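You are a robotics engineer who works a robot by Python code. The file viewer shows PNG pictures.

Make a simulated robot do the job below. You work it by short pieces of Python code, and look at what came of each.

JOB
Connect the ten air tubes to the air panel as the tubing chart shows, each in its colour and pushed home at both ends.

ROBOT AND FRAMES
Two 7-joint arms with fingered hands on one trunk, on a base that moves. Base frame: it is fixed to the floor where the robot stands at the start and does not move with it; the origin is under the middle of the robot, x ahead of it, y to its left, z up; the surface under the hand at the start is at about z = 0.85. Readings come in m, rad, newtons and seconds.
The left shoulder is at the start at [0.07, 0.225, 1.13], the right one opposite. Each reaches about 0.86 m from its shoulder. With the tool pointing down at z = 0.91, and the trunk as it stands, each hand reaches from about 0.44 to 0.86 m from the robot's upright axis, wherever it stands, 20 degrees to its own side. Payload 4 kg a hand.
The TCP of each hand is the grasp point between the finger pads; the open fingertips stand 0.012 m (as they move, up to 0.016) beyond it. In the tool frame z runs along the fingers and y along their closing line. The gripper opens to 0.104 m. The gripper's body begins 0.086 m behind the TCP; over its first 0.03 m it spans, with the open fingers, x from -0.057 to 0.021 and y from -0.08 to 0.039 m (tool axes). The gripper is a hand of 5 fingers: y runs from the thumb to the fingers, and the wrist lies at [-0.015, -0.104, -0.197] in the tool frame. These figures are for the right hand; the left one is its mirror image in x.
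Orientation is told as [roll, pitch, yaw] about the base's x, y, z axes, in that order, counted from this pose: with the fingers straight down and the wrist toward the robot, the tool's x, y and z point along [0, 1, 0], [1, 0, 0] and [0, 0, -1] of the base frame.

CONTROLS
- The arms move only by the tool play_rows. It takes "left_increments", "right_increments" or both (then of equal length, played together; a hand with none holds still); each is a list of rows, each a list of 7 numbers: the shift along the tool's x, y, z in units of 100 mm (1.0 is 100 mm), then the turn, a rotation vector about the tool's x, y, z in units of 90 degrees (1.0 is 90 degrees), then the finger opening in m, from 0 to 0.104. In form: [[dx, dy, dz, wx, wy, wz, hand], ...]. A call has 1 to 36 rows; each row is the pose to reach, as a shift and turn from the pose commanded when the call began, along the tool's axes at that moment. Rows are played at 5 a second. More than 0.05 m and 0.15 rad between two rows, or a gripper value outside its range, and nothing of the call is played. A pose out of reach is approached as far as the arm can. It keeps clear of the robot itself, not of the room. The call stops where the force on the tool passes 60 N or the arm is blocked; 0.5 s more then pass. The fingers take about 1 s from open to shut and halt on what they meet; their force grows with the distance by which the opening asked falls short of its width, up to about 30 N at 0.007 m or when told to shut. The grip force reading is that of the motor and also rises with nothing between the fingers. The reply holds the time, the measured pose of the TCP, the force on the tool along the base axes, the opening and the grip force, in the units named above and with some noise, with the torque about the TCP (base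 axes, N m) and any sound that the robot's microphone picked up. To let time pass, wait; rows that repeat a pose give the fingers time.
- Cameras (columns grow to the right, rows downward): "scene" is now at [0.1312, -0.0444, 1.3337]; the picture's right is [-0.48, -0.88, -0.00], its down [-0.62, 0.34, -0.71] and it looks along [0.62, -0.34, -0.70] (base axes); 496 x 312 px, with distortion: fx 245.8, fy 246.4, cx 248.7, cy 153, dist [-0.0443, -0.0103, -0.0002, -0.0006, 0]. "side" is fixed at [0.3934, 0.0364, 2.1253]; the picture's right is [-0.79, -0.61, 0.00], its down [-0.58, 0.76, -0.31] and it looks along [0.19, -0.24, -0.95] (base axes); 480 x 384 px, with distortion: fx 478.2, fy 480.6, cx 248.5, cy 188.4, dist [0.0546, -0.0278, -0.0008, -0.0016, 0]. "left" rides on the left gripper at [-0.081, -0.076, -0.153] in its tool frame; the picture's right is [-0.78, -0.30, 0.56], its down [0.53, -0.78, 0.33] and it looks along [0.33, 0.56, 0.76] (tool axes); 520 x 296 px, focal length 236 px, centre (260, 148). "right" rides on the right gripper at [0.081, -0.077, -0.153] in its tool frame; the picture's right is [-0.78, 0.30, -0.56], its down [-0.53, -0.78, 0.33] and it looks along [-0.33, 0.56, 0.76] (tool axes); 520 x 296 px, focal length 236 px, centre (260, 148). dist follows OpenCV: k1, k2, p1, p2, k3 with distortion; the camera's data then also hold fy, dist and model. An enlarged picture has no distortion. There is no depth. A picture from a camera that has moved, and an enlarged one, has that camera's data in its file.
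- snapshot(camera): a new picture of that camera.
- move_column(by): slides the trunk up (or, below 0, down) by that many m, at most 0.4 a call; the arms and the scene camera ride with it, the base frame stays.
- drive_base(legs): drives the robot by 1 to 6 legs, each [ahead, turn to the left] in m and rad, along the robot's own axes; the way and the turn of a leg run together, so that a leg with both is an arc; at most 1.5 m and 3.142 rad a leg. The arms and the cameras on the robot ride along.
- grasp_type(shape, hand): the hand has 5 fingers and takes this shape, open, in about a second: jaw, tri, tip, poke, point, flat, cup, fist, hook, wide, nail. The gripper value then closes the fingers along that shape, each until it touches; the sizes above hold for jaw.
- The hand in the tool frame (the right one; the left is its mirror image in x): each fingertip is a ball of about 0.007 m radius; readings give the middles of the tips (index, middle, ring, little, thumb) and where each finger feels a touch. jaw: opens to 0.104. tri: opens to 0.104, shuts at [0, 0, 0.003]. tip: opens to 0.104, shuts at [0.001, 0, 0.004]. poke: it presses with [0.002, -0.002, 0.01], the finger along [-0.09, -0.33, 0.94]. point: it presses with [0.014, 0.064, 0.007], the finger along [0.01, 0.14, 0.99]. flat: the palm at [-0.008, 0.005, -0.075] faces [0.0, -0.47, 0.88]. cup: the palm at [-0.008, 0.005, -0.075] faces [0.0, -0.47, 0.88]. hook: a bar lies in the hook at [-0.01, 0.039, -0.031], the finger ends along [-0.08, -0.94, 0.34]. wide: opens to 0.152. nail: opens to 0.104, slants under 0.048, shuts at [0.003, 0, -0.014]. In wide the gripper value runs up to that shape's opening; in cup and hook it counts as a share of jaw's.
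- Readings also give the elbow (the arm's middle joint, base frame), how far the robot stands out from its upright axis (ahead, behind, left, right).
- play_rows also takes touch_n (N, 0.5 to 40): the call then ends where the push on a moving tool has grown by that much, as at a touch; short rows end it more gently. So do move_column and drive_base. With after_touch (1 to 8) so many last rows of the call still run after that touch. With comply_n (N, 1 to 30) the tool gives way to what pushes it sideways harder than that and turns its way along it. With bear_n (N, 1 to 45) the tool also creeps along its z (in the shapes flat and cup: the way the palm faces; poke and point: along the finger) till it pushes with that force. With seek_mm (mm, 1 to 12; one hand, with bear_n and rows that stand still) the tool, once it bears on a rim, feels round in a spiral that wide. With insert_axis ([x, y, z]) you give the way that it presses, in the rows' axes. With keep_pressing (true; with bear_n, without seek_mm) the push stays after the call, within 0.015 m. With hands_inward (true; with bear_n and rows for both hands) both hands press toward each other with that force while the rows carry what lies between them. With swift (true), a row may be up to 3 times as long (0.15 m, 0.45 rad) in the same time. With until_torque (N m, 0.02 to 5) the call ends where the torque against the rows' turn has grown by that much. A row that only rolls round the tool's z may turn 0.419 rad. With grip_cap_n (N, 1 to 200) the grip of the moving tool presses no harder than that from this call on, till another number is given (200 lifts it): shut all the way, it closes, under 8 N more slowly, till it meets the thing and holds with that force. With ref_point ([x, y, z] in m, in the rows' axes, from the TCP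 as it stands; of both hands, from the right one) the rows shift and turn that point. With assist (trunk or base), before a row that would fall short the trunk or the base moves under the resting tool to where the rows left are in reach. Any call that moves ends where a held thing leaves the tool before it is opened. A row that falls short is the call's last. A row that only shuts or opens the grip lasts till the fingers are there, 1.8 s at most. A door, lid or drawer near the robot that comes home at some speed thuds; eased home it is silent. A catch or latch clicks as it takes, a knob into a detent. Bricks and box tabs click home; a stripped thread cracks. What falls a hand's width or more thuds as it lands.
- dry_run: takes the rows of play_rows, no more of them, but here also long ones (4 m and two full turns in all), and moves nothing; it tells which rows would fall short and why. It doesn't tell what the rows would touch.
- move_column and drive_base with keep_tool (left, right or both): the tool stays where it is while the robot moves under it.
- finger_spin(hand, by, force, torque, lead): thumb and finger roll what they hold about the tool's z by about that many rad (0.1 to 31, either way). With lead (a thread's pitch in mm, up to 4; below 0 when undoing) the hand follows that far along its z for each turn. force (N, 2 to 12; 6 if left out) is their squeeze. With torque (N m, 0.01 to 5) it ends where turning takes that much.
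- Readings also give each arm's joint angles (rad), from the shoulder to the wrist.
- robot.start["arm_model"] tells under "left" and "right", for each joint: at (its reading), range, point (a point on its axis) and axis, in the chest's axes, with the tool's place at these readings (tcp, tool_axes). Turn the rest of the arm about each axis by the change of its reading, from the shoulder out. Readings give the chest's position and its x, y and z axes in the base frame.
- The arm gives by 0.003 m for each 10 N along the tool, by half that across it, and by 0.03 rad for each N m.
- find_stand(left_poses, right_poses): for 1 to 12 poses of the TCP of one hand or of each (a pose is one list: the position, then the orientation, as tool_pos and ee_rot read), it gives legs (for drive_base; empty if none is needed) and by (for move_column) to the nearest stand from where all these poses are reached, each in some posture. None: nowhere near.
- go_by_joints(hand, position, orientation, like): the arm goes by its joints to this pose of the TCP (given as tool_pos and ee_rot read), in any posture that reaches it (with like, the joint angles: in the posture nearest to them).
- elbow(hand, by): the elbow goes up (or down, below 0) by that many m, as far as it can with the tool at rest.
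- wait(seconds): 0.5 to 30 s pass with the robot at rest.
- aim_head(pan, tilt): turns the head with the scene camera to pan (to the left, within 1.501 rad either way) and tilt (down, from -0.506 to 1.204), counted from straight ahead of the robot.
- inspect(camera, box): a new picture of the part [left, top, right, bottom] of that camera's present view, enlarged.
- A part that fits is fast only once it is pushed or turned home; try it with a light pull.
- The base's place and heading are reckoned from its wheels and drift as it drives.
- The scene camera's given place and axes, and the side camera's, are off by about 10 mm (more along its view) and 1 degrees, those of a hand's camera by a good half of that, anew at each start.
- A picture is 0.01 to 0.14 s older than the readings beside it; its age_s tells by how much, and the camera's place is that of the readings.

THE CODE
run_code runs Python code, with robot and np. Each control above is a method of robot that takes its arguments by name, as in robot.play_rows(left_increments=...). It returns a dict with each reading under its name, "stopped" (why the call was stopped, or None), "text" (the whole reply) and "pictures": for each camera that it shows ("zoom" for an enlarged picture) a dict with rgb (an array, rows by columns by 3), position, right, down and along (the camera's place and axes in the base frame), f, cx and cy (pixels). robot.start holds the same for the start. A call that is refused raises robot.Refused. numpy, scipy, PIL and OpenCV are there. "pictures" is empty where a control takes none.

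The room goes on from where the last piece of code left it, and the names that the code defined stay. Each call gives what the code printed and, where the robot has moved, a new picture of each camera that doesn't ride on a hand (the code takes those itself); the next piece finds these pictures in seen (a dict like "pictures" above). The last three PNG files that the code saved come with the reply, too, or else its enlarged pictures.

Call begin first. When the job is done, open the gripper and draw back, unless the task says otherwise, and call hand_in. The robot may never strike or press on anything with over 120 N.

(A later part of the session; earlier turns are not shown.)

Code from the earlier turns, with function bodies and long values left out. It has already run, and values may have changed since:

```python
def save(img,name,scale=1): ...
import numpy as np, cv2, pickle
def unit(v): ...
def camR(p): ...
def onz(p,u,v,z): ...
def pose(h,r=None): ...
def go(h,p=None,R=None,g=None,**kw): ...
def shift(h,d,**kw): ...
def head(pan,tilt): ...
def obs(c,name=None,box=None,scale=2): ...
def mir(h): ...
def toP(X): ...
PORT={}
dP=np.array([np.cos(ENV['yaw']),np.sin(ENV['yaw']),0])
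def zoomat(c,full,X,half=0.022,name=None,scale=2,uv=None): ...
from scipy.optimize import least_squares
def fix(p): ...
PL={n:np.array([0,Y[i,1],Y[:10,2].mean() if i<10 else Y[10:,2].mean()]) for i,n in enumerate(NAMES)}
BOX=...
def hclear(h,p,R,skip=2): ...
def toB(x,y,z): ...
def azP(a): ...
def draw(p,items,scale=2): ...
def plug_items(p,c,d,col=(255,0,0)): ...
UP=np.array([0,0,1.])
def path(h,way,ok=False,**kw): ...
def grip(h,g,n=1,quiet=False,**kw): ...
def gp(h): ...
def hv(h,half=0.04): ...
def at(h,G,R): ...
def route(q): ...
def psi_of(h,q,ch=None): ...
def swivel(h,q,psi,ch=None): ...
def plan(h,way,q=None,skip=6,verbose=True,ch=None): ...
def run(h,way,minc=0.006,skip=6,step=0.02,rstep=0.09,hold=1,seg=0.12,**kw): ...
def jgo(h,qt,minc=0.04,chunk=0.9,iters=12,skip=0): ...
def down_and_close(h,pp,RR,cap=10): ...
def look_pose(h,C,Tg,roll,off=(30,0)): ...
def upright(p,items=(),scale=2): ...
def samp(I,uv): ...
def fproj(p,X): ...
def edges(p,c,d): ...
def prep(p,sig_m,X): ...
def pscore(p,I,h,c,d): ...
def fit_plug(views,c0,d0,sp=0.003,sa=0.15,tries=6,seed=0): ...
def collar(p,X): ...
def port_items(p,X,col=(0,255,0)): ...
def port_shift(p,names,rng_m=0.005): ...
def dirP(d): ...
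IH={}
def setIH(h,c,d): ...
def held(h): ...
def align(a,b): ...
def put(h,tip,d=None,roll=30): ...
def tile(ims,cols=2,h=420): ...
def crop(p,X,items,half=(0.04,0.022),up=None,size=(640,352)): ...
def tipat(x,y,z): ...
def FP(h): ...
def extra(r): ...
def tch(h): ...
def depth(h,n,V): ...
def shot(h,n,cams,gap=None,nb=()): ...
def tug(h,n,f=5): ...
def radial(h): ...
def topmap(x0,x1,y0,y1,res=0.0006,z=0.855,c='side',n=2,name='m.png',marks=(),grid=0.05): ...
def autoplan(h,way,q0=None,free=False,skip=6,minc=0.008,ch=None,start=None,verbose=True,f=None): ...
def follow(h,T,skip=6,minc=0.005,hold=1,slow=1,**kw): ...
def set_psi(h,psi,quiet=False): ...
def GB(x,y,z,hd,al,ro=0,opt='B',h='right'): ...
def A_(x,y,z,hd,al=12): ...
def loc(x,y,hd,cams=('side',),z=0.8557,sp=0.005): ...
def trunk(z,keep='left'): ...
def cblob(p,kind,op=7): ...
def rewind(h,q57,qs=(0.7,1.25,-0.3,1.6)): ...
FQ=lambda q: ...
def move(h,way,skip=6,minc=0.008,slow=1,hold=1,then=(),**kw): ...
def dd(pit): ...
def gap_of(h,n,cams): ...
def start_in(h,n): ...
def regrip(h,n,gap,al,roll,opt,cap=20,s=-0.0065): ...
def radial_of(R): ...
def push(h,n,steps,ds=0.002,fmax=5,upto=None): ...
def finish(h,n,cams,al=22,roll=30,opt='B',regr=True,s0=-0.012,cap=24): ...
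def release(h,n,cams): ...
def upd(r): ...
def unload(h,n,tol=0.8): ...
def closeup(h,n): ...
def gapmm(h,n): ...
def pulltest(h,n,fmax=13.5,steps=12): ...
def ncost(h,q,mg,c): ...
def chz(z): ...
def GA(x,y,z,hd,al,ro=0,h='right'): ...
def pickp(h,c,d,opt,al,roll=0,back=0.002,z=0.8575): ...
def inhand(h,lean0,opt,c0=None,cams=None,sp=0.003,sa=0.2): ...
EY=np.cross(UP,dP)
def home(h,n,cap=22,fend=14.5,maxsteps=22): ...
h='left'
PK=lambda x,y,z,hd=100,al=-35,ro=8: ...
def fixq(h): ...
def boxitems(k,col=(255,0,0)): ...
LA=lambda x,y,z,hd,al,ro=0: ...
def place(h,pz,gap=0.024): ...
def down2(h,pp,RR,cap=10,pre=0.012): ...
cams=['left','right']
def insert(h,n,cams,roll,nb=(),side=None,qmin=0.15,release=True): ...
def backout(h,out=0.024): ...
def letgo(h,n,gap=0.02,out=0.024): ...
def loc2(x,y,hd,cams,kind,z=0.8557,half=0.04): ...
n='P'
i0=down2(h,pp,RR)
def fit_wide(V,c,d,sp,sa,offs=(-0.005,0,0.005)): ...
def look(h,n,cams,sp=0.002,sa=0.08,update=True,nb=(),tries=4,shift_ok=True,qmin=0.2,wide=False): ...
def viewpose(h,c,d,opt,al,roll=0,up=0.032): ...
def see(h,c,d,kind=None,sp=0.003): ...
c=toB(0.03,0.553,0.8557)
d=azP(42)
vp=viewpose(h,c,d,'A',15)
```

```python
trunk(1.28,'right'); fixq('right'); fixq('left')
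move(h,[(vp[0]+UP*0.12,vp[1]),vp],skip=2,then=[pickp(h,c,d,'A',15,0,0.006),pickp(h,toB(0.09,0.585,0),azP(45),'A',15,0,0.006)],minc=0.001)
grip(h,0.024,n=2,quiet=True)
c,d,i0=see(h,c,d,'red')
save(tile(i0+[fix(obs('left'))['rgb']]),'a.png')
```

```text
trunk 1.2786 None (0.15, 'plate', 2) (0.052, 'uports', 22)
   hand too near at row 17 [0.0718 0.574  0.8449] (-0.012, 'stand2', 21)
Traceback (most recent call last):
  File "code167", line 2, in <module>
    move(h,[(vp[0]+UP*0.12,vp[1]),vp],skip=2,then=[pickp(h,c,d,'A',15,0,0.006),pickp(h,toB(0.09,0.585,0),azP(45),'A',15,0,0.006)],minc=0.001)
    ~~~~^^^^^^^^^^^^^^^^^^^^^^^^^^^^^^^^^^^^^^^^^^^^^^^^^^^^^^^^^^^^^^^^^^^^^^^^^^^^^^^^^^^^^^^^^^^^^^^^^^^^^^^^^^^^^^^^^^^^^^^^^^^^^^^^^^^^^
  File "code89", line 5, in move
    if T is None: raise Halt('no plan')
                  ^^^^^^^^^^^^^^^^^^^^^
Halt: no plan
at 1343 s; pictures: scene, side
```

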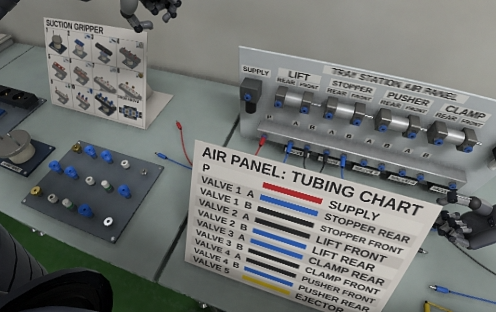

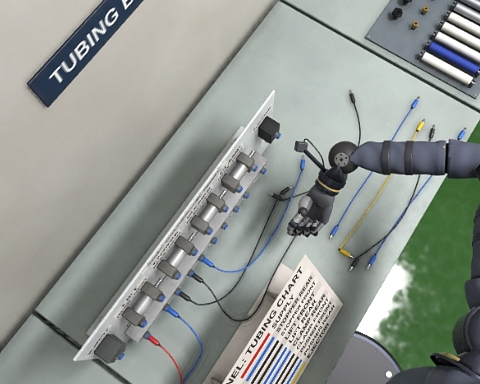

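```python
vp=viewpose(h,c,d,'A',28)
DEST=pickp(h,toB(0.125,0.55,0),azP(50),'A',28,0,0.006)
move(h,[(vp[0]+UP*0.12,vp[1]),vp],skip=2,then=[pickp(h,c,d,'A',28,0,0.006),DEST],minc=0.001)
grip(h,0.024,n=2,quiet=True)
c,d,i0=see(h,c,d,'red')
save(tile(i0+[fix(obs('left'))['rgb']]),'a.png')
```

```text
plan 20 rows cost 3.2 min margin 0.30 min arm clear 0.050 psi [106, 105, 105, 105, 97, 90, 82, 82, 82, 82] 
     q0 [ 1.37  1.42 -0.98  1.84  1.58 -1.11 -0.27] q1 [ 1.06  0.8  -1.47  0.77  1.73 -0.35 -1.  ]
t=1347.0 left p=[0.5795 0.4854 0.8791] e=[ 0.494  0.003 -0.777] F=[-0.8  0.8  0.1] gap=0.0202 gf=0.0
   q [ 0.83  1.22 -1.27  1.39  1.49 -0.35 -0.86] psi 80 (0.034, 'table', 2)
   blob [0.0264 0.551  0.8557]
   plug at [0.0245 0.5497 0.8557] heading 47.4 score 0.58
at 1348 s; pictures: scene, side, a.png
```

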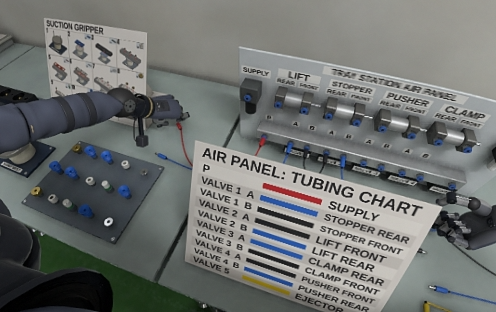

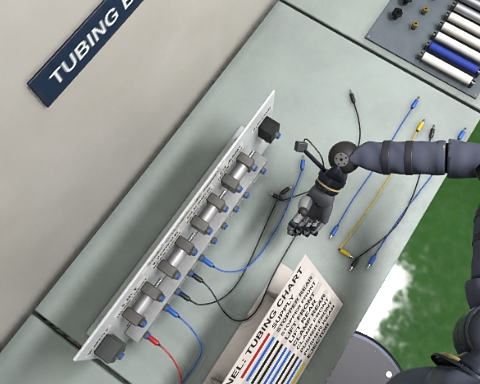

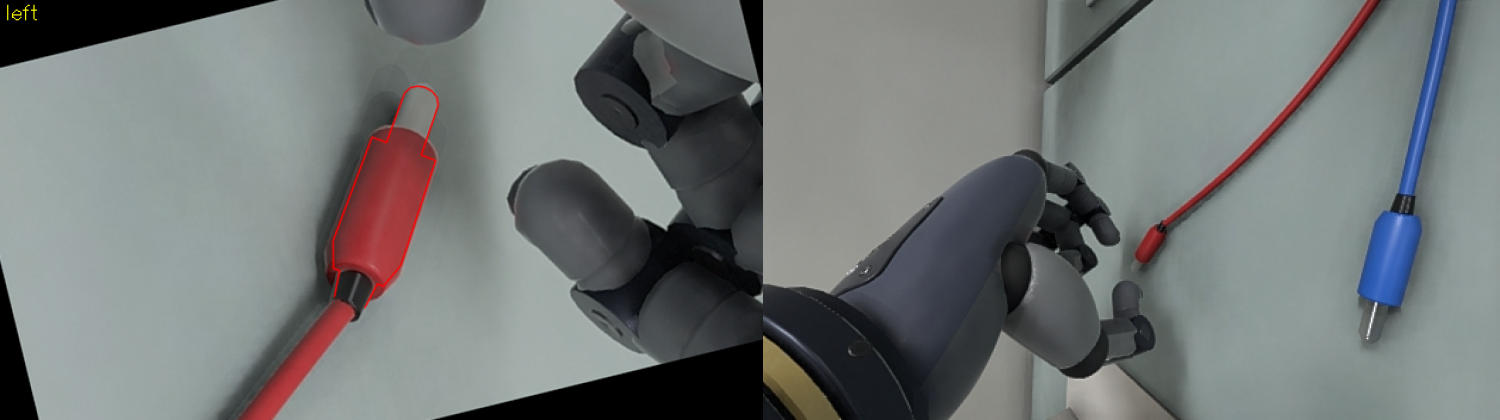

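```python
pp,RR=pickp(h,c,d,'A',28,0,0.006)
i0=down2(h,pp,RR,cap=8,pre=0.016)
move(h,[(DEST[0]+UP*0.014,DEST[1])],skip=2,slow=2,minc=0.001)
place(h,(DEST[0]-UP*0.005,DEST[1]))
move(h,[LA(0.09,0.53,0.95,50,15,0),LA(-0.08,0.50,0.97,40,10,0)],skip=2)
save(tile(i0+[fix(obs('left'))['rgb'],obs('right',None,[100,100,280,240])['rgb']]),'a.png')
```

```text
t=1351.7 left p=[0.5916 0.4737 0.8462] e=[ 0.489 -0.004 -0.675] F=[ 0.1 -0.5  1.3] gap=0.0242 gf=0.1
   left_touch: [[-0.0061, 0.015, -0.0064], -, -, -, -]
   stopped in row 9 (left hand): the force on the tool changed by as much as was asked; the commanded pose now lies on the row's line, as far along as the tool got
   off the wanted place mm (panel) [-0.3 -0.5 -0.6]
t=1357.6 left p=[0.5924 0.4734 0.8581] e=[ 0.489 -0.002 -0.675] F=[-0.4  1.1  0. ] gap=0.0058 gf=3.1
   left_touch: [[-0.0027, 0.0038, -0.0119], -, -, -, [-0.0041, -0.0081, -0.0125]]
   plan 5 rows cost 0.3 min margin 0.30 min arm clear 0.053 psi [81, 82, 82, 82, 82] 
     q0 [ 0.8   1.14 -1.25  1.36  1.13 -0.34 -0.45] q1 [ 1.08  0.83 -1.48  0.83  1.67 -0.37 -0.93]
t=1359.9 left p=[0.6925 0.4816 0.8607] e=[ 0.488  0.002 -0.63 ] F=[-0.2 -0.6 -0.5] gap=0.0058 gf=3.6
   left_touch: [[-0.0022, 0.0041, -0.0113], -, -, -, [-0.0045, -0.0085, -0.0135]]
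   q [ 0.96  0.82 -1.2   0.83  1.48 -0.46 -0.93] psi 94 (0.016, 'table', 2)
t=1361.7 left p=[0.6942 0.4805 0.8465] e=[ 0.488  0.002 -0.63 ] F=[-0.8  0.1  0.4] gap=0.0065 gf=5.4
   left_touch: [[-0.0006, 0.0027, -0.0111], -, -, -, [-0.0037, -0.0083, -0.0121]]
   stopped in row 7 (left hand): the force on the tool changed by as much as was asked; the commanded pose now lies on the row's line, as far along as the tool got
   grip point [0.1222 0.5453 0.8572]
   plan 10 rows cost 2.2 min margin 0.30 min arm clear 0.037 psi [94, 90, 90, 90, 90, 90, 90, 90, 90, 90] 
     q0 [ 0.96  0.82 -1.19  0.84  1.47 -0.46 -0.92] q1 [ 0.31  1.37 -0.53  1.75  1.6  -0.77 -0.71]
t=1367.6 left p=[0.4938 0.4179 0.9572] e=[ 0.173 -0.002 -0.803] F=[ 0.5  0.5 -0.1] gap=0.0244 gf=0.1
   q [ 0.83  1.45 -1.16  1.75  1.71 -0.65 -0.73] psi 81 (0.086, 'parts2', 3)
at 1368 s; pictures: scene, side, a.png
```

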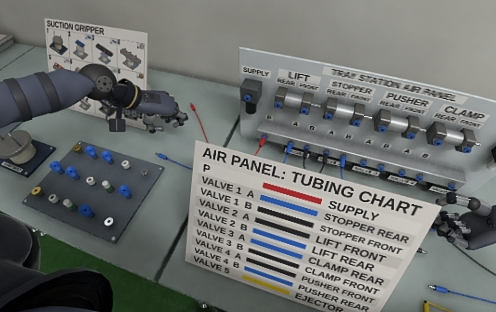

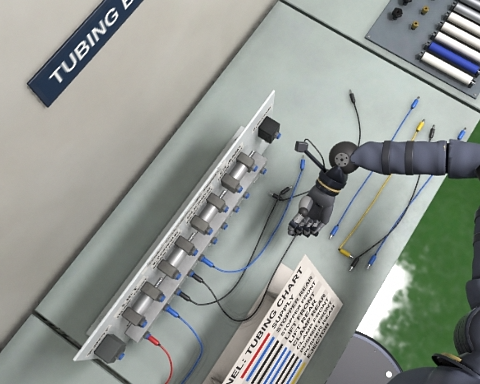

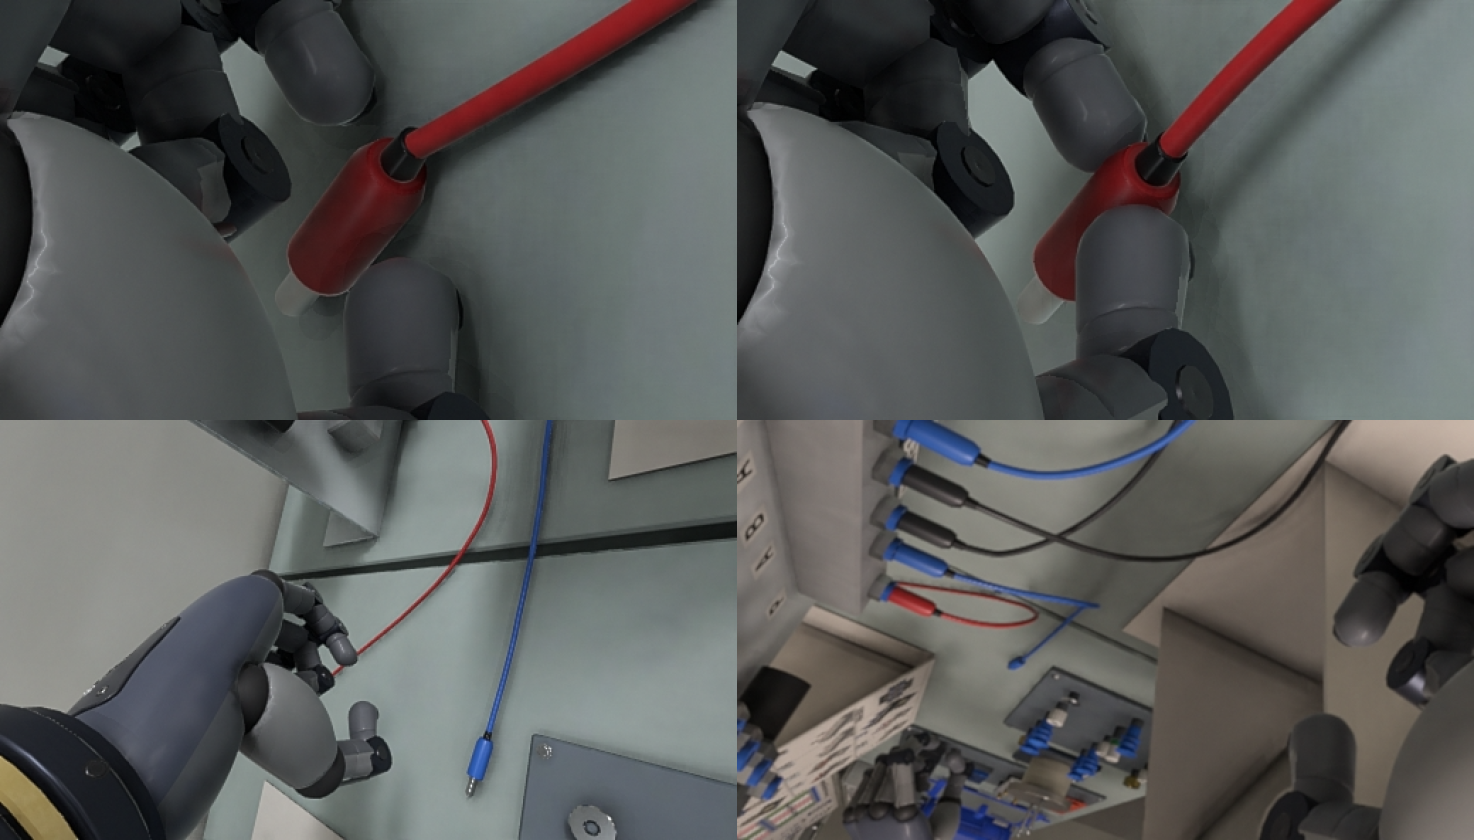

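```python
l=fix(obs('left'))
print('board corner',toP(onz(l,533*296/420,(735-420)*296/420,0.856))[0],toP(onz(l,523*296/420,(838-420)*296/420,0.856))[0])
c,d,i0=loc2(-0.104,0.54,85,('left',),'blue'); Y=toP(c)[0]
grip(h,0.004,n=4,quiet=True)
x0=Y[0]-0.0175
W=[LA(x0,Y[1]-0.004,0.90,0,3,0),LA(x0,Y[1]-0.004,0.868,0,3,0)]
print(hclear(h,*LA(x0,Y[1]-0.004,0.8595,0,3,0),0))
move(h,W,skip=2,slow=1.5,minc=0.001,then=[LA(x0+0.05,Y[1]-0.004,0.8595,0,3,0)])
save(tile(i0+[draw(hv(h,0.05),[],1)]),'a.png')
```

```text
board corner [-0.1376  0.5098  0.856 ] [-0.1398  0.5745  0.856 ]
   blob [-0.1044  0.5359  0.8557]
   plug at [-0.1044  0.5351  0.8557] heading 81.0 score 0.61
(0.003, 'table', 1)
   plan 12 rows cost 2.6 min margin 0.30 min arm clear 0.024 psi [81, 82, 82, 82, 82, 82, 82, 82, 82, 82, 82, 82] 
     q0 [ 0.84  1.44 -1.15  1.74  1.71 -0.65 -0.73] q1 [ 0.91  1.04 -1.29  0.97  2.17 -1.22 -1.9 ]
t=1373.8 left p=[0.4477 0.4418 0.854 ] e=[ 0.049 -0.001 -1.509] F=[-0.3 -0.8 -0.1] gap=0.0041 gf=0.0
   q [ 0.76  1.21 -1.18  1.24  2.15 -1.14 -1.83] psi 80 (0.014, 'board2', 3)
at 1374 s; pictures: scene, side, a.png
```

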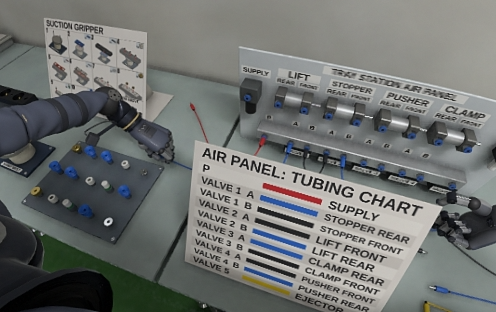

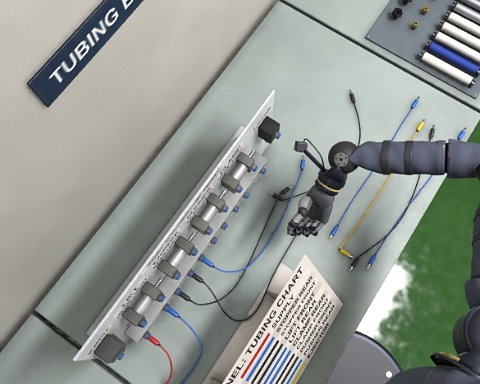

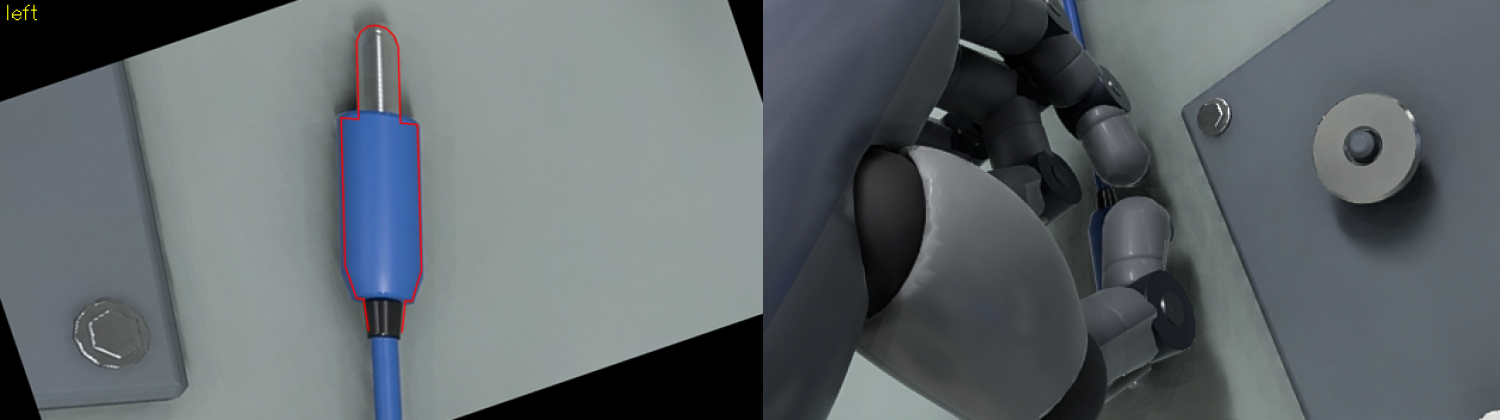

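```python
r=go(h,*LA(x0,Y[1]-0.001,0.853,0,3,0),step=0.0015,touch_n=1.5)
p,R=pose(h); print(toP(p+R@gp(h)))
path(h,[(p+UP*0.0012,R),(p+UP*0.0012+dP*0.05,R)],step=0.005,touch_n=4)
shift(h,-dP*0.008+UP*0.03,quiet=True)
c=toB(-0.06,0.533,0.8557); d=azP(72)
vp=viewpose(h,c,d,'A',32)
move(h,[vp],skip=2,minc=0.002); grip(h,0.024,n=3,quiet=True)
c,d,i0=see(h,c,d,'blue')
save(tile(i0+[fix(obs('left'))['rgb']]),'a.png')
```

```text
t=1376.3 left p=[0.4502 0.4437 0.8447] e=[ 0.05  -0.001 -1.501] F=[-0.1  0.2  0.8] gap=0.0048 gf=0.1
   left_touch: [[-0.0068, 0.0122, -0.0068], -, -, -, -]
   stopped in row 10 (left hand): the force on the tool changed by as much as was asked; the commanded pose now lies on the row's line, as far along as the tool got
[[-0.1206  0.5332  0.8585]]
t=1379.0 left p=[0.5002 0.4466 0.8446] e=[ 0.05  -0.001 -1.501] F=[-0.3  0.9 -0.2] gap=0.0048 gf=0.0
   plan 14 rows cost 2.2 min margin 0.30 min arm clear 0.031 psi [87, 82, 82, 82, 82, 82, 82, 82, 82, 82, 82, 82, 82, 82] 
     q0 [ 0.85  1.11 -1.13  1.09  2.08 -1.26 -1.8 ] q1 [ 0.45  1.28 -1.02  1.9   0.19 -0.88  0.7 ]
t=1383.3 left p=[0.4904 0.4517 0.8802] e=[ 0.562 -0.002 -0.245] F=[ 0.4 -0.6  0.3] gap=0.0048 gf=0.0
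   q [ 0.55  1.3  -1.14  1.9   0.18 -0.87  0.75] psi 80 (0.026, 'parts2', 5)
   blob [-0.0562  0.5347  0.8557]
   plug at [-0.057   0.5323  0.8557] heading 78.6 score 0.45
at 1384 s; pictures: scene, side, a.png
```

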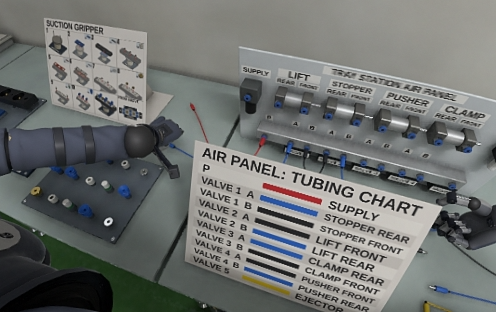

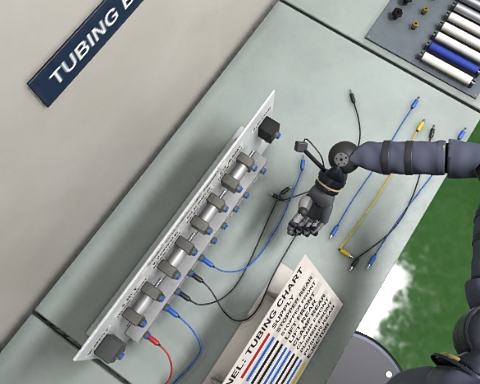

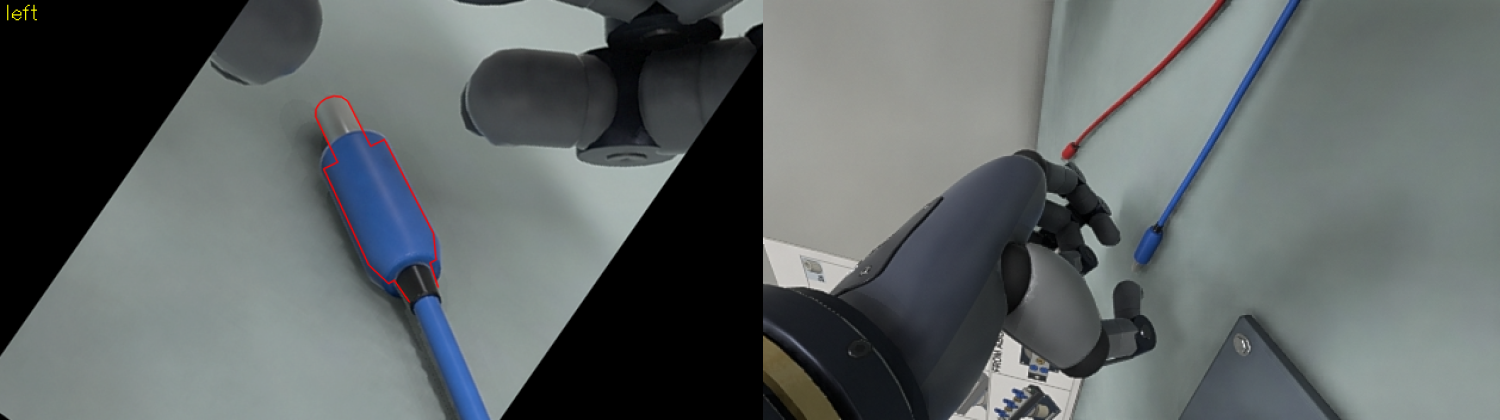

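```python
n='SR'
OBS_R=look_pose('right',toB(-0.075,-0.27,1.18),PORT['LF']-dP*0.01,5)[:2]
move('right',[OBS_R],skip=0)
pp,RR=pickp(h,c,d,'A',28,0,0.006)
IH[h]=(np.array([0.003,-0.001,-0.008]),unit([0.9,0,0.44]))
def toupper(h,n,roll=0): return [put(h,PORT[n]-dP*0.016+UP*0.014+EY*0.02*(1 if h=='left' else -1),dP,roll),put(h,PORT[n]-dP*0.010,dP,roll)]
W1=[LA(-0.057,0.51,0.91,70,28,0),LA(-0.06,0.45,1.0,30,26,0),LA(-0.055,0.37,1.09,5,24,0)]
W2=[LA(-0.055,0.22,1.095,0,24,0)]+toupper(h,n)
for z in (1.28,1.36,1.43):
    print(z); T=autoplan(h,[(pp,RR)]+W1+W2+[put(h,PORT[n]+dP*0.016,dP,0)],skip=2,minc=0.001,f=FQ,ch=chz(z),free=True)
print([hclear(h,*w,2) for w in W1+W2])
```

```text
plan 5 rows cost 0.4 min margin 0.30 min arm clear 0.158 psi [76, 82, 82, 82, 82] 
     q0 [ 1.39  1.21 -1.79  1.68  2.48 -1.02  1.59] q1 [ 1.59  1.29 -1.78  1.81  2.54 -1.08  1.76]
t=1385.8 right p=[ 0.4611 -0.197   1.1253] e=[-2.284  1.466  2.433] F=[ 0.5 -0.8  0.5] gap=0.0198 gf=0.1
   q [ 1.5   1.3  -1.68  1.82  2.51 -1.09  1.78] psi 84 (0.051, 'chart', 12)
1.28
   plan 27 rows cost 2.1 min margin 0.56 min arm clear 0.104 psi [82, 82, 82, 82, 82, 82, 82, 82, 82, 82, 82, 82, 82, 82] 
     q0 [ 0.62  1.19 -1.2   1.75  0.22 -0.87  0.82] q1 [ 1.61  0.57 -1.75  1.72  1.38 -0.65 -0.41]
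1.36
   plan 27 rows cost 1.3 min margin 0.62 min arm clear 0.106 psi [82, 82, 82, 82, 82, 82, 82, 82, 82, 82, 82, 82, 82, 82] 
     q0 [ 0.52  1.04 -1.21  1.52  0.06 -0.76  0.92] q1 [ 1.46  0.55 -1.8   1.66  1.23 -0.55 -0.37]
1.43
   plan 27 rows cost 1.5 min margin 0.70 min arm clear 0.107 psi [82, 82, 82, 82, 82, 82, 82, 82, 82, 82, 82, 82, 82, 82] 
     q0 [ 0.48  0.89 -1.23  1.26 -0.1  -0.64  1.03] q1 [ 1.33  0.5  -1.83  1.55  1.12 -0.44 -0.37]
[(0.055, 'table', 2), (0.092, 'sup', 4), (0.057, 'uports', 2), (0.055, 'uports', 2), (0.039, 'chart', 22), (0.028, 'chart', 22)]
at 1386 s; pictures: scene, side
```

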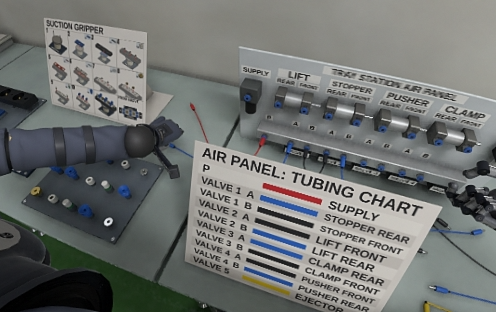

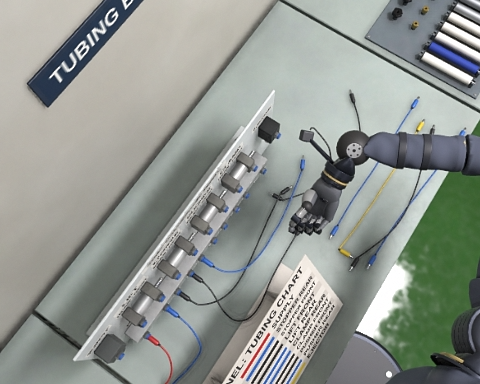

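```python
trunk(1.36,'both'); fixq('right'); fixq('left'); head(0.2,0.8)
i0=down2(h,pp,RR,cap=10,pre=0.016)
move(h,W1+W2,skip=2,slow=1.5,minc=0.002,then=[put(h,PORT[n]+dP*0.016,dP,0)])
ims,tip,V=look(h,n,cams,sp=0.003,sa=0.2,nb=('LF',),wide=True)
save(tile(i0+ims+[fix(obs('right'))['rgb'],fix(obs('left'))['rgb']],h=380),'a.png')
```

```text
trunk 1.357 None (0.026, 'parts2', 5) (0.051, 'chart', 12)
t=1393.1 left p=[0.5115 0.4529 0.8466] e=[ 0.485 -0.002 -0.13 ] F=[0.  0.6 2. ] gap=0.0241 gf=0.0
   left_touch: [[-0.0065, 0.0151, -0.0074], -, -, -, -]
   stopped in row 10 (left hand): the force on the tool changed by as much as was asked; the commanded pose now lies on the row's line, as far along as the tool got
   off the wanted place mm (panel) [ 1.6  0.6 -0.2]
t=1398.5 left p=[0.5115 0.4526 0.8595] e=[ 0.485  0.    -0.13 ] F=[-0.1  0.1 -0.4] gap=0.0059 gf=4.8
   left_touch: [[-0.0033, 0.0041, -0.012], -, -, -, [-0.003, -0.0074, -0.0134]]
   plan 27 rows cost 1.4 min margin 0.30 min arm clear 0.106 psi [83, 82, 82, 82, 82, 82, 82, 82, 82, 82, 82, 82, 82, 82] 
     q0 [ 0.5   1.06 -1.15  1.56  0.09 -0.78  0.87] q1 [ 1.46  0.55 -1.79  1.66  1.23 -0.55 -0.38]
t=1408.0 left p=[0.5571 0.018  1.0521] e=[ 0.452  0.003 -1.505] F=[ 0.5  0.5 -0.1] gap=0.0059 gf=4.2
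   left_touch: [[-0.0021, 0.0044, -0.011], -, -, -, [-0.0031, -0.0074, -0.0135]]
   q [ 1.45  0.58 -1.78  1.76  1.13 -0.59 -0.27] psi 84 (0.028, 'chart', 22)
    left shift [ 3.1 -0.7] q 0.18  right shift [ 2.2 -1.8] q 0.55 
   tip-port mm [-9.9  2.2  1.3] yaw,pitch [0.4 3.2] score [0.513, 0.513]
   in hand [ 0.004  -0.0026 -0.0085] [ 0.9222 -0.0099  0.3867] lean 22.7
at 1408 s; pictures: scene, side, a.png
```

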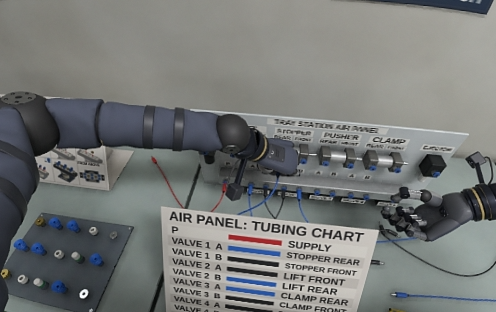

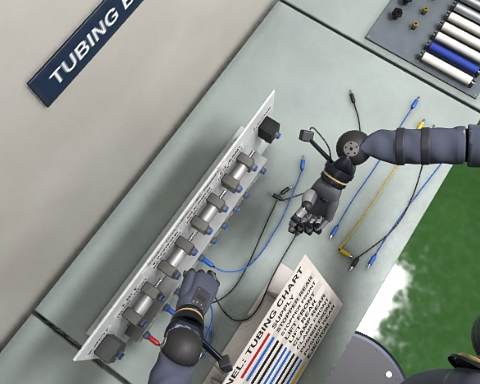

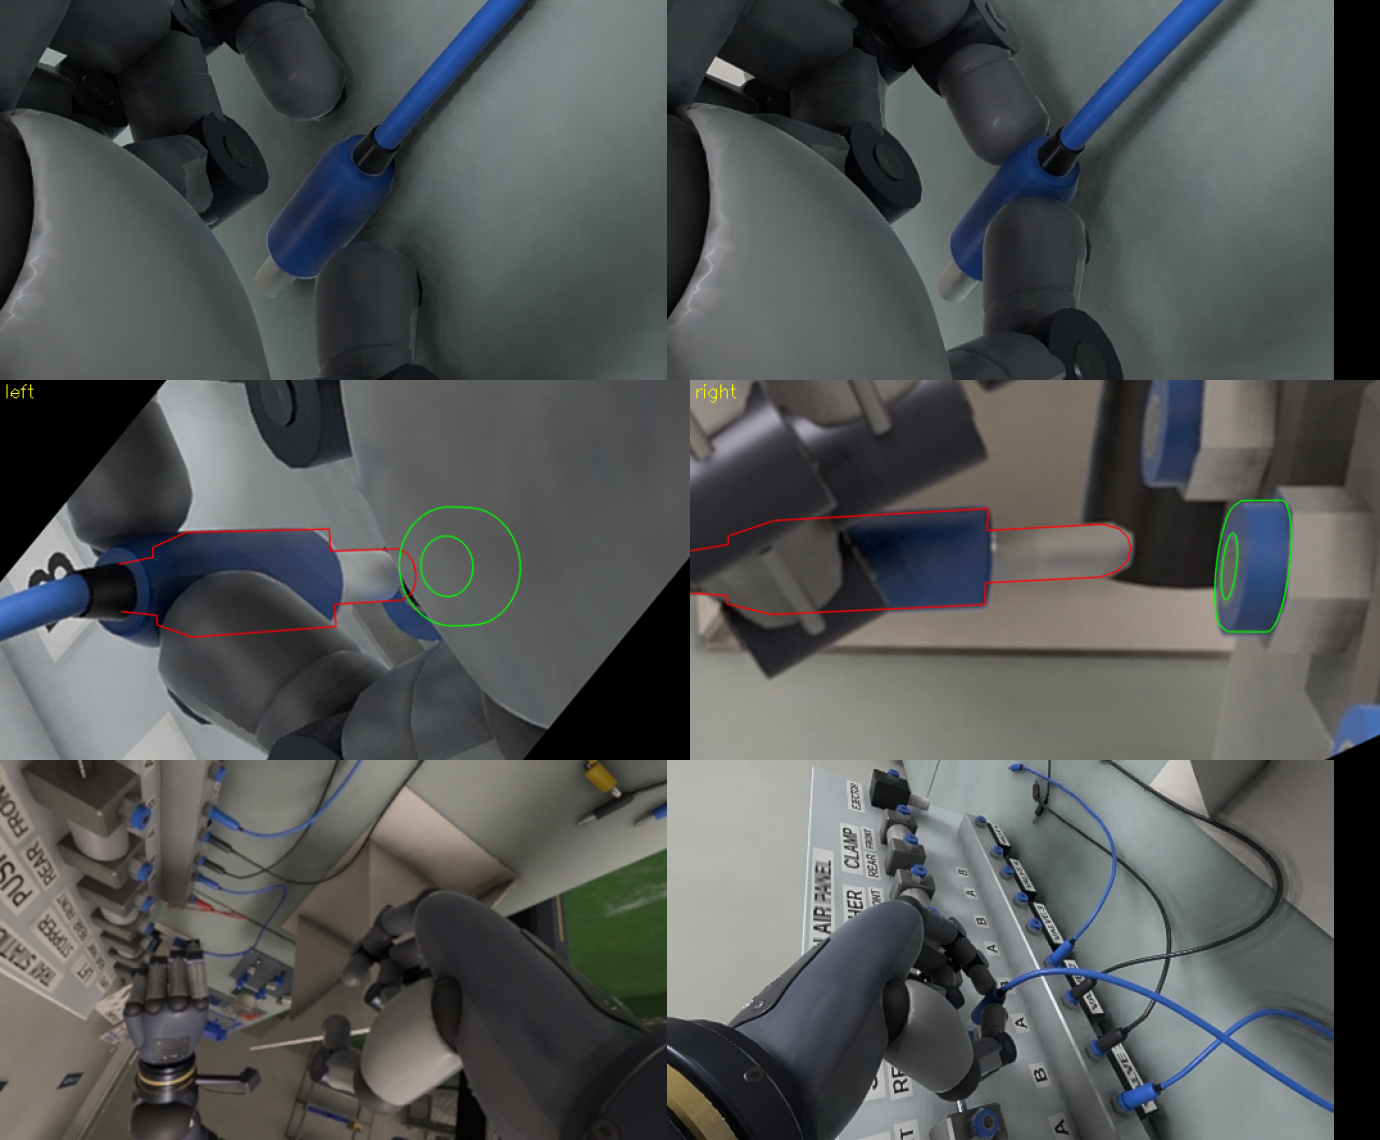

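```python
go(h,*put(h,PORT[n]-dP*0.018+UP*0.006,dP,0),step=0.006,hold=3,quiet=True)
ims,tip,V=look(h,n,cams,sp=0.002,sa=0.08,nb=('LF',),qmin=0.15)
save(tile(ims),'a.png')
```

```text
left shift [ 2.9 -2.1] q 0.14  right shift [ 2. -2.] q 0.58 
   tip-port mm [-17.7  -1.1   6.1] yaw,pitch [0.7 0.5] score [0.511, 0.511]
   in hand [ 0.0033 -0.0002 -0.0084] [ 0.9221 -0.014   0.3867] lean 22.7
at 1409 s; pictures: scene, side, a.png
```

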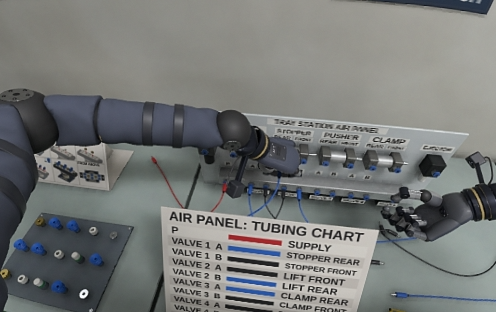

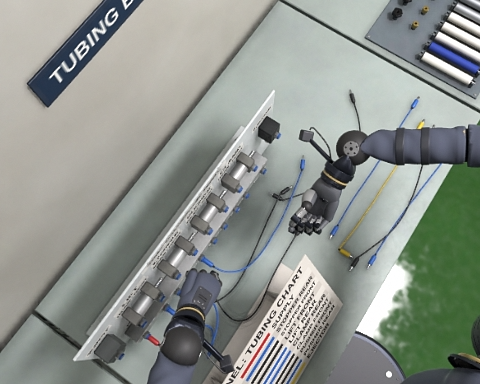

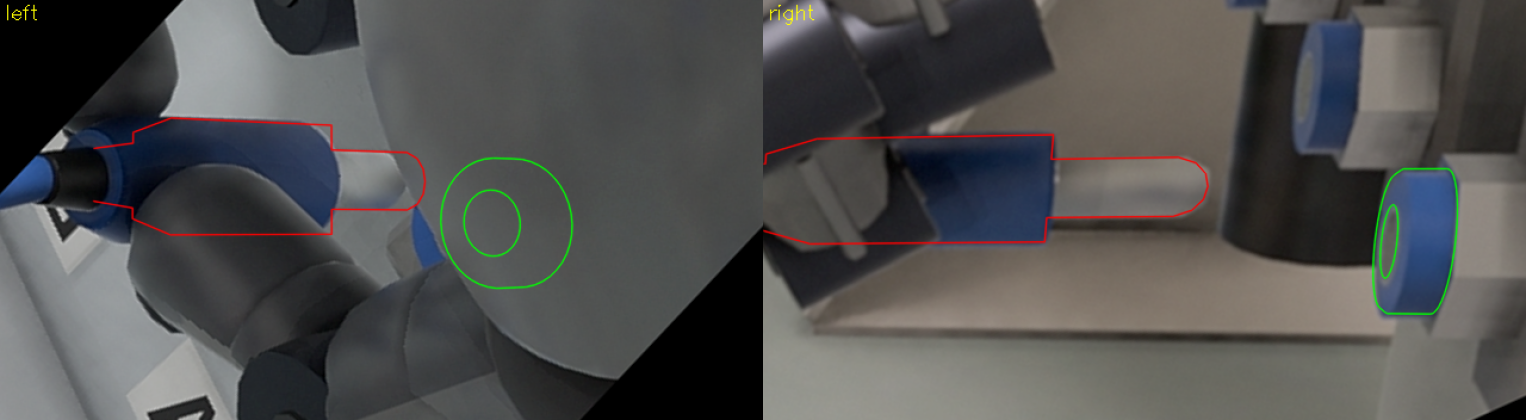

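```python
SH={}
def peek(h,n,roll=0,back=0.012,off=(-13,-6)):
    """move till the port shows in the window between the fingers; store the hand camera's offset"""
    f=fix(obs(h)); p,R=pose(h); cp=R.T@(f['position']-p); cR=R.T@camR(f)
    g=cR.T@(gp(h)-cp); tgt=(g[:2]+np.array([-off[0]*mir(h),off[1]])*0.001)/g[2]
    p1,R1=put(h,PORT[n]-dP*back,dP,roll)
    def e(x):
        q=cR.T@(R1.T@(PORT[n]-(p1+EY*x[0]+UP*x[1]))-cp); return q[:2]/q[2]-tgt
    x=least_squares(e,[0,0]).x; print('   peek offset mm',(x*1000).round(1))
    run(h,[(p1+EY*x[0]+UP*x[1],R1)],skip=2,step=0.01,hold=3,minc=0.001)
    v=fix(zoomat(h,fix(obs(h)),PORT[n],0.03)); w,s,q=port_shift(v,[n]); print('   shift',s.round(1),'q %.2f'%q); SH[h]=s
    return draw(w,port_items(w,PORT[n]),1)
def look(h,n,cams,sp=0.002,sa=0.08,update=True,nb=(),tries=4,shift_ok=True,qmin=0.2,wide=False):
    c,d=held(h); X=(c+PORT[n])/2 if np.linalg.norm(c-PORT[n])<0.06 else c; V=[]; txt=''
    for k in cams:
        v=fix(zoomat(k,fix(obs(k)),X,0.03))
        if shift_ok:
            w,s,q=port_shift(v,[n,*nb] if k!=h else [n]); txt+=f'  {k} shift {s.round(1)} q {q:.2f}'
            if k in SH:
                px=v['f']/((PORT[n]-v['position'])@v['along']); v=dict(v); v['cx']+=SH[k][0]*px/1000; v['cy']+=SH[k][1]*px/1000
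            elif q>qmin: v=w
        V.append(v)
    c,d,sc=fit_wide(V,c,d,sp,sa) if wide else fit_plug(V,c,d,sp,sa,tries); tip=toP(c+d*0.029)[0]-PL[n]
    print(' ',txt,'\n   tip-port mm',(tip*1000).round(1),'yaw,pitch',dirP(d),'score',[float(s) for s in sc[:2]])
    if update: setIH(h,c,d)
    return [crop(v,X,plug_items(v,c,d)+port_items(v,PORT[n])) for v in V],tip,V
i0=peek(h,n)
go(h,*put(h,PORT[n]-dP*0.008,dP,0),step=0.008,hold=3,quiet=True)
ims,tip,V=look(h,n,cams,sp=0.002,sa=0.08,nb=('LF',))
save(tile([i0]+ims),'a.png')
```

```text
peek offset mm [36.7 17.8]
t=1410.8 left p=[0.5538 0.0549 1.0698] e=[ 0.389  0.003 -1.521] F=[ 0.   0.3 -0.1] gap=0.0059 gf=4.4
   left_touch: [[-0.0031, 0.0041, -0.0112], -, -, -, [-0.0036, -0.0073, -0.013]]
   q [ 1.518  0.682 -1.792  1.791  1.384 -0.597 -0.473] psi 82 (0.046, 'uports', 3)
   shift [ 4.6 -0.7] q 0.56
    left shift [ 4.7 -1.7] q 0.19  right shift [ 1.8 -2.2] q 0.53 
   tip-port mm [-10.2  -1.3   2.1] yaw,pitch [-0.6  0.9] score [0.552, 0.551]
   in hand [ 0.0037  0.0006 -0.0077] [0.9279 0.0021 0.3728] lean 21.9
at 1413 s; pictures: scene, side, a.png
```

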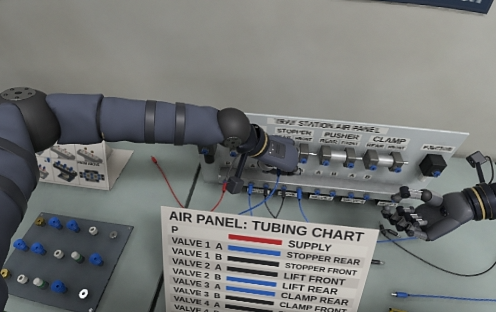

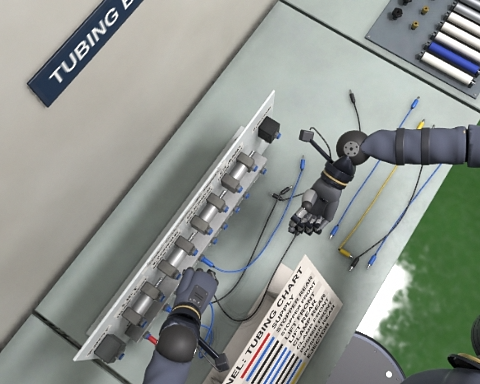

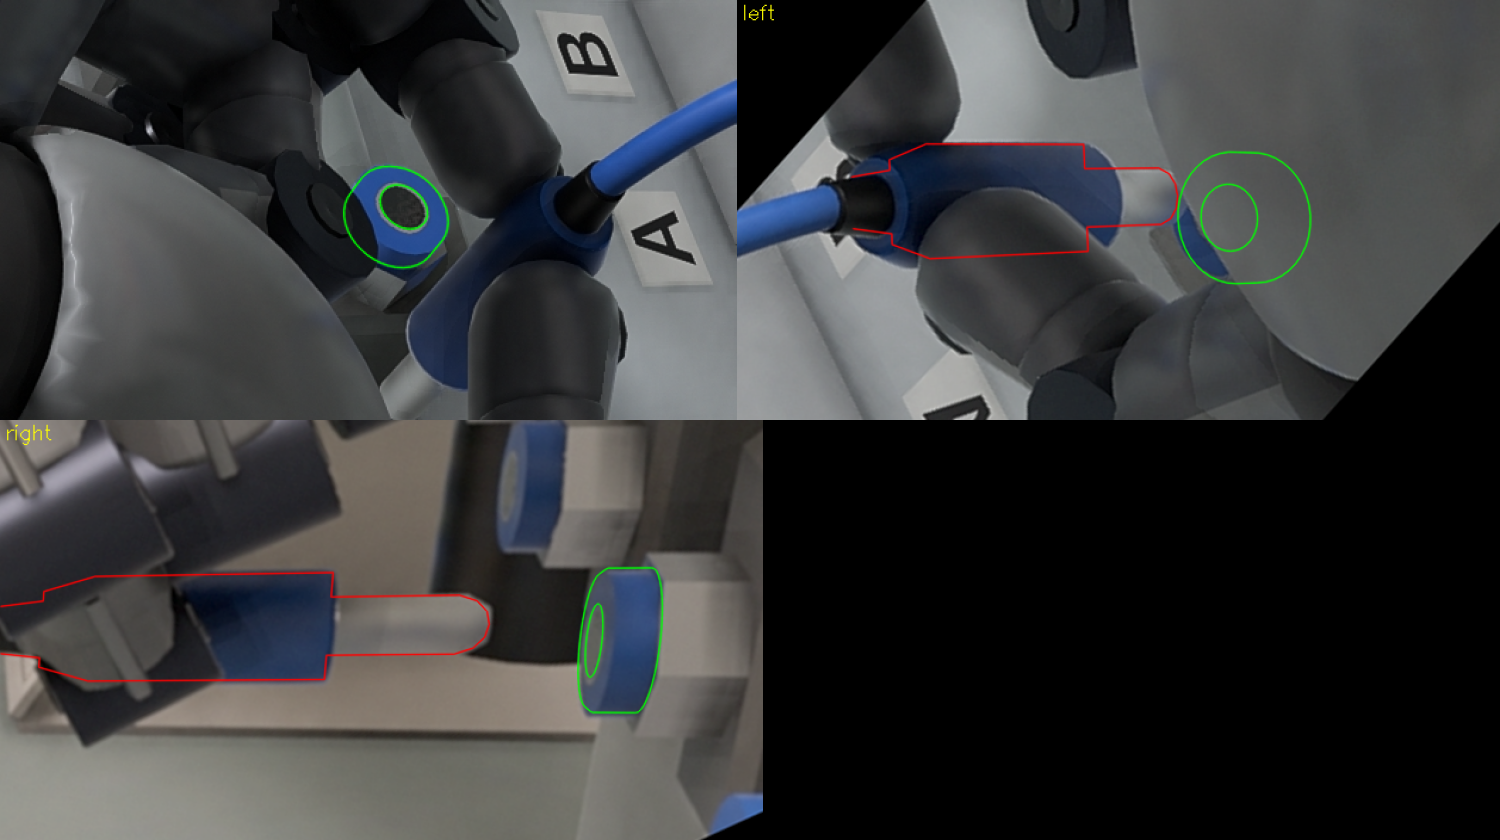

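```python
insert(h,n,cams,0,nb=('LF',)); SH.clear()
```

```text
left shift [ 2.4 -1.3] q 0.18  right shift [ 1.9 -2.3] q 0.48 
   tip-port mm [-4.2 -0.4  0.5] yaw,pitch [1.1 0. ] score [0.479, 0.479]
   in hand [ 0.0036  0.0009 -0.0097] [ 0.9271 -0.018   0.3744] lean 22.0
   push (mm:N) -0.5:-0.0 | 1.9:0.4 | 3.4:0.6 | 5.4:1.5  F [-1.5 -0.3 -0.5] gf 4.8 gap 0.0061
   push (mm:N) 7.3:3.0 | 8.5:3.2 | 10.1:3.5 | 10.6:6.5  F [-6.5 -0.8  0.2] gf 12.7 gap 0.0058
   stem showing 6.0
   ** 1430.7 heard: snap
   home (mm:N) 10.7:9.2 | 14.2:8.6 | 14.5:10.9 | 15.1:12.5 | 16.0:11.1 | 16.1:13.1 | 21.5:10.4* | 21.7:12.8* | 22.4:14.5* | 24.4:14.5*  F [-14.5   1.    1.4] gf 21.7 gap 0.0053
   unloaded [-1.1 -1.5  2.9]
t=1441.6 left p=[0.5773 0.0204 1.0781] e=[ 0.383  0.002 -1.52 ] F=[-0.4 -0.6  0.4] gap=0.0203 gf=0.0
   q [ 1.504  0.557 -1.752  1.655  1.436 -0.627 -0.506] psi 84 (0.029, 'plugSR', 2)
   SNAP ['1A', '1B', '2A', '2B', 'P', 'SR']
at 1442 s; pictures: scene, side, a.png
```

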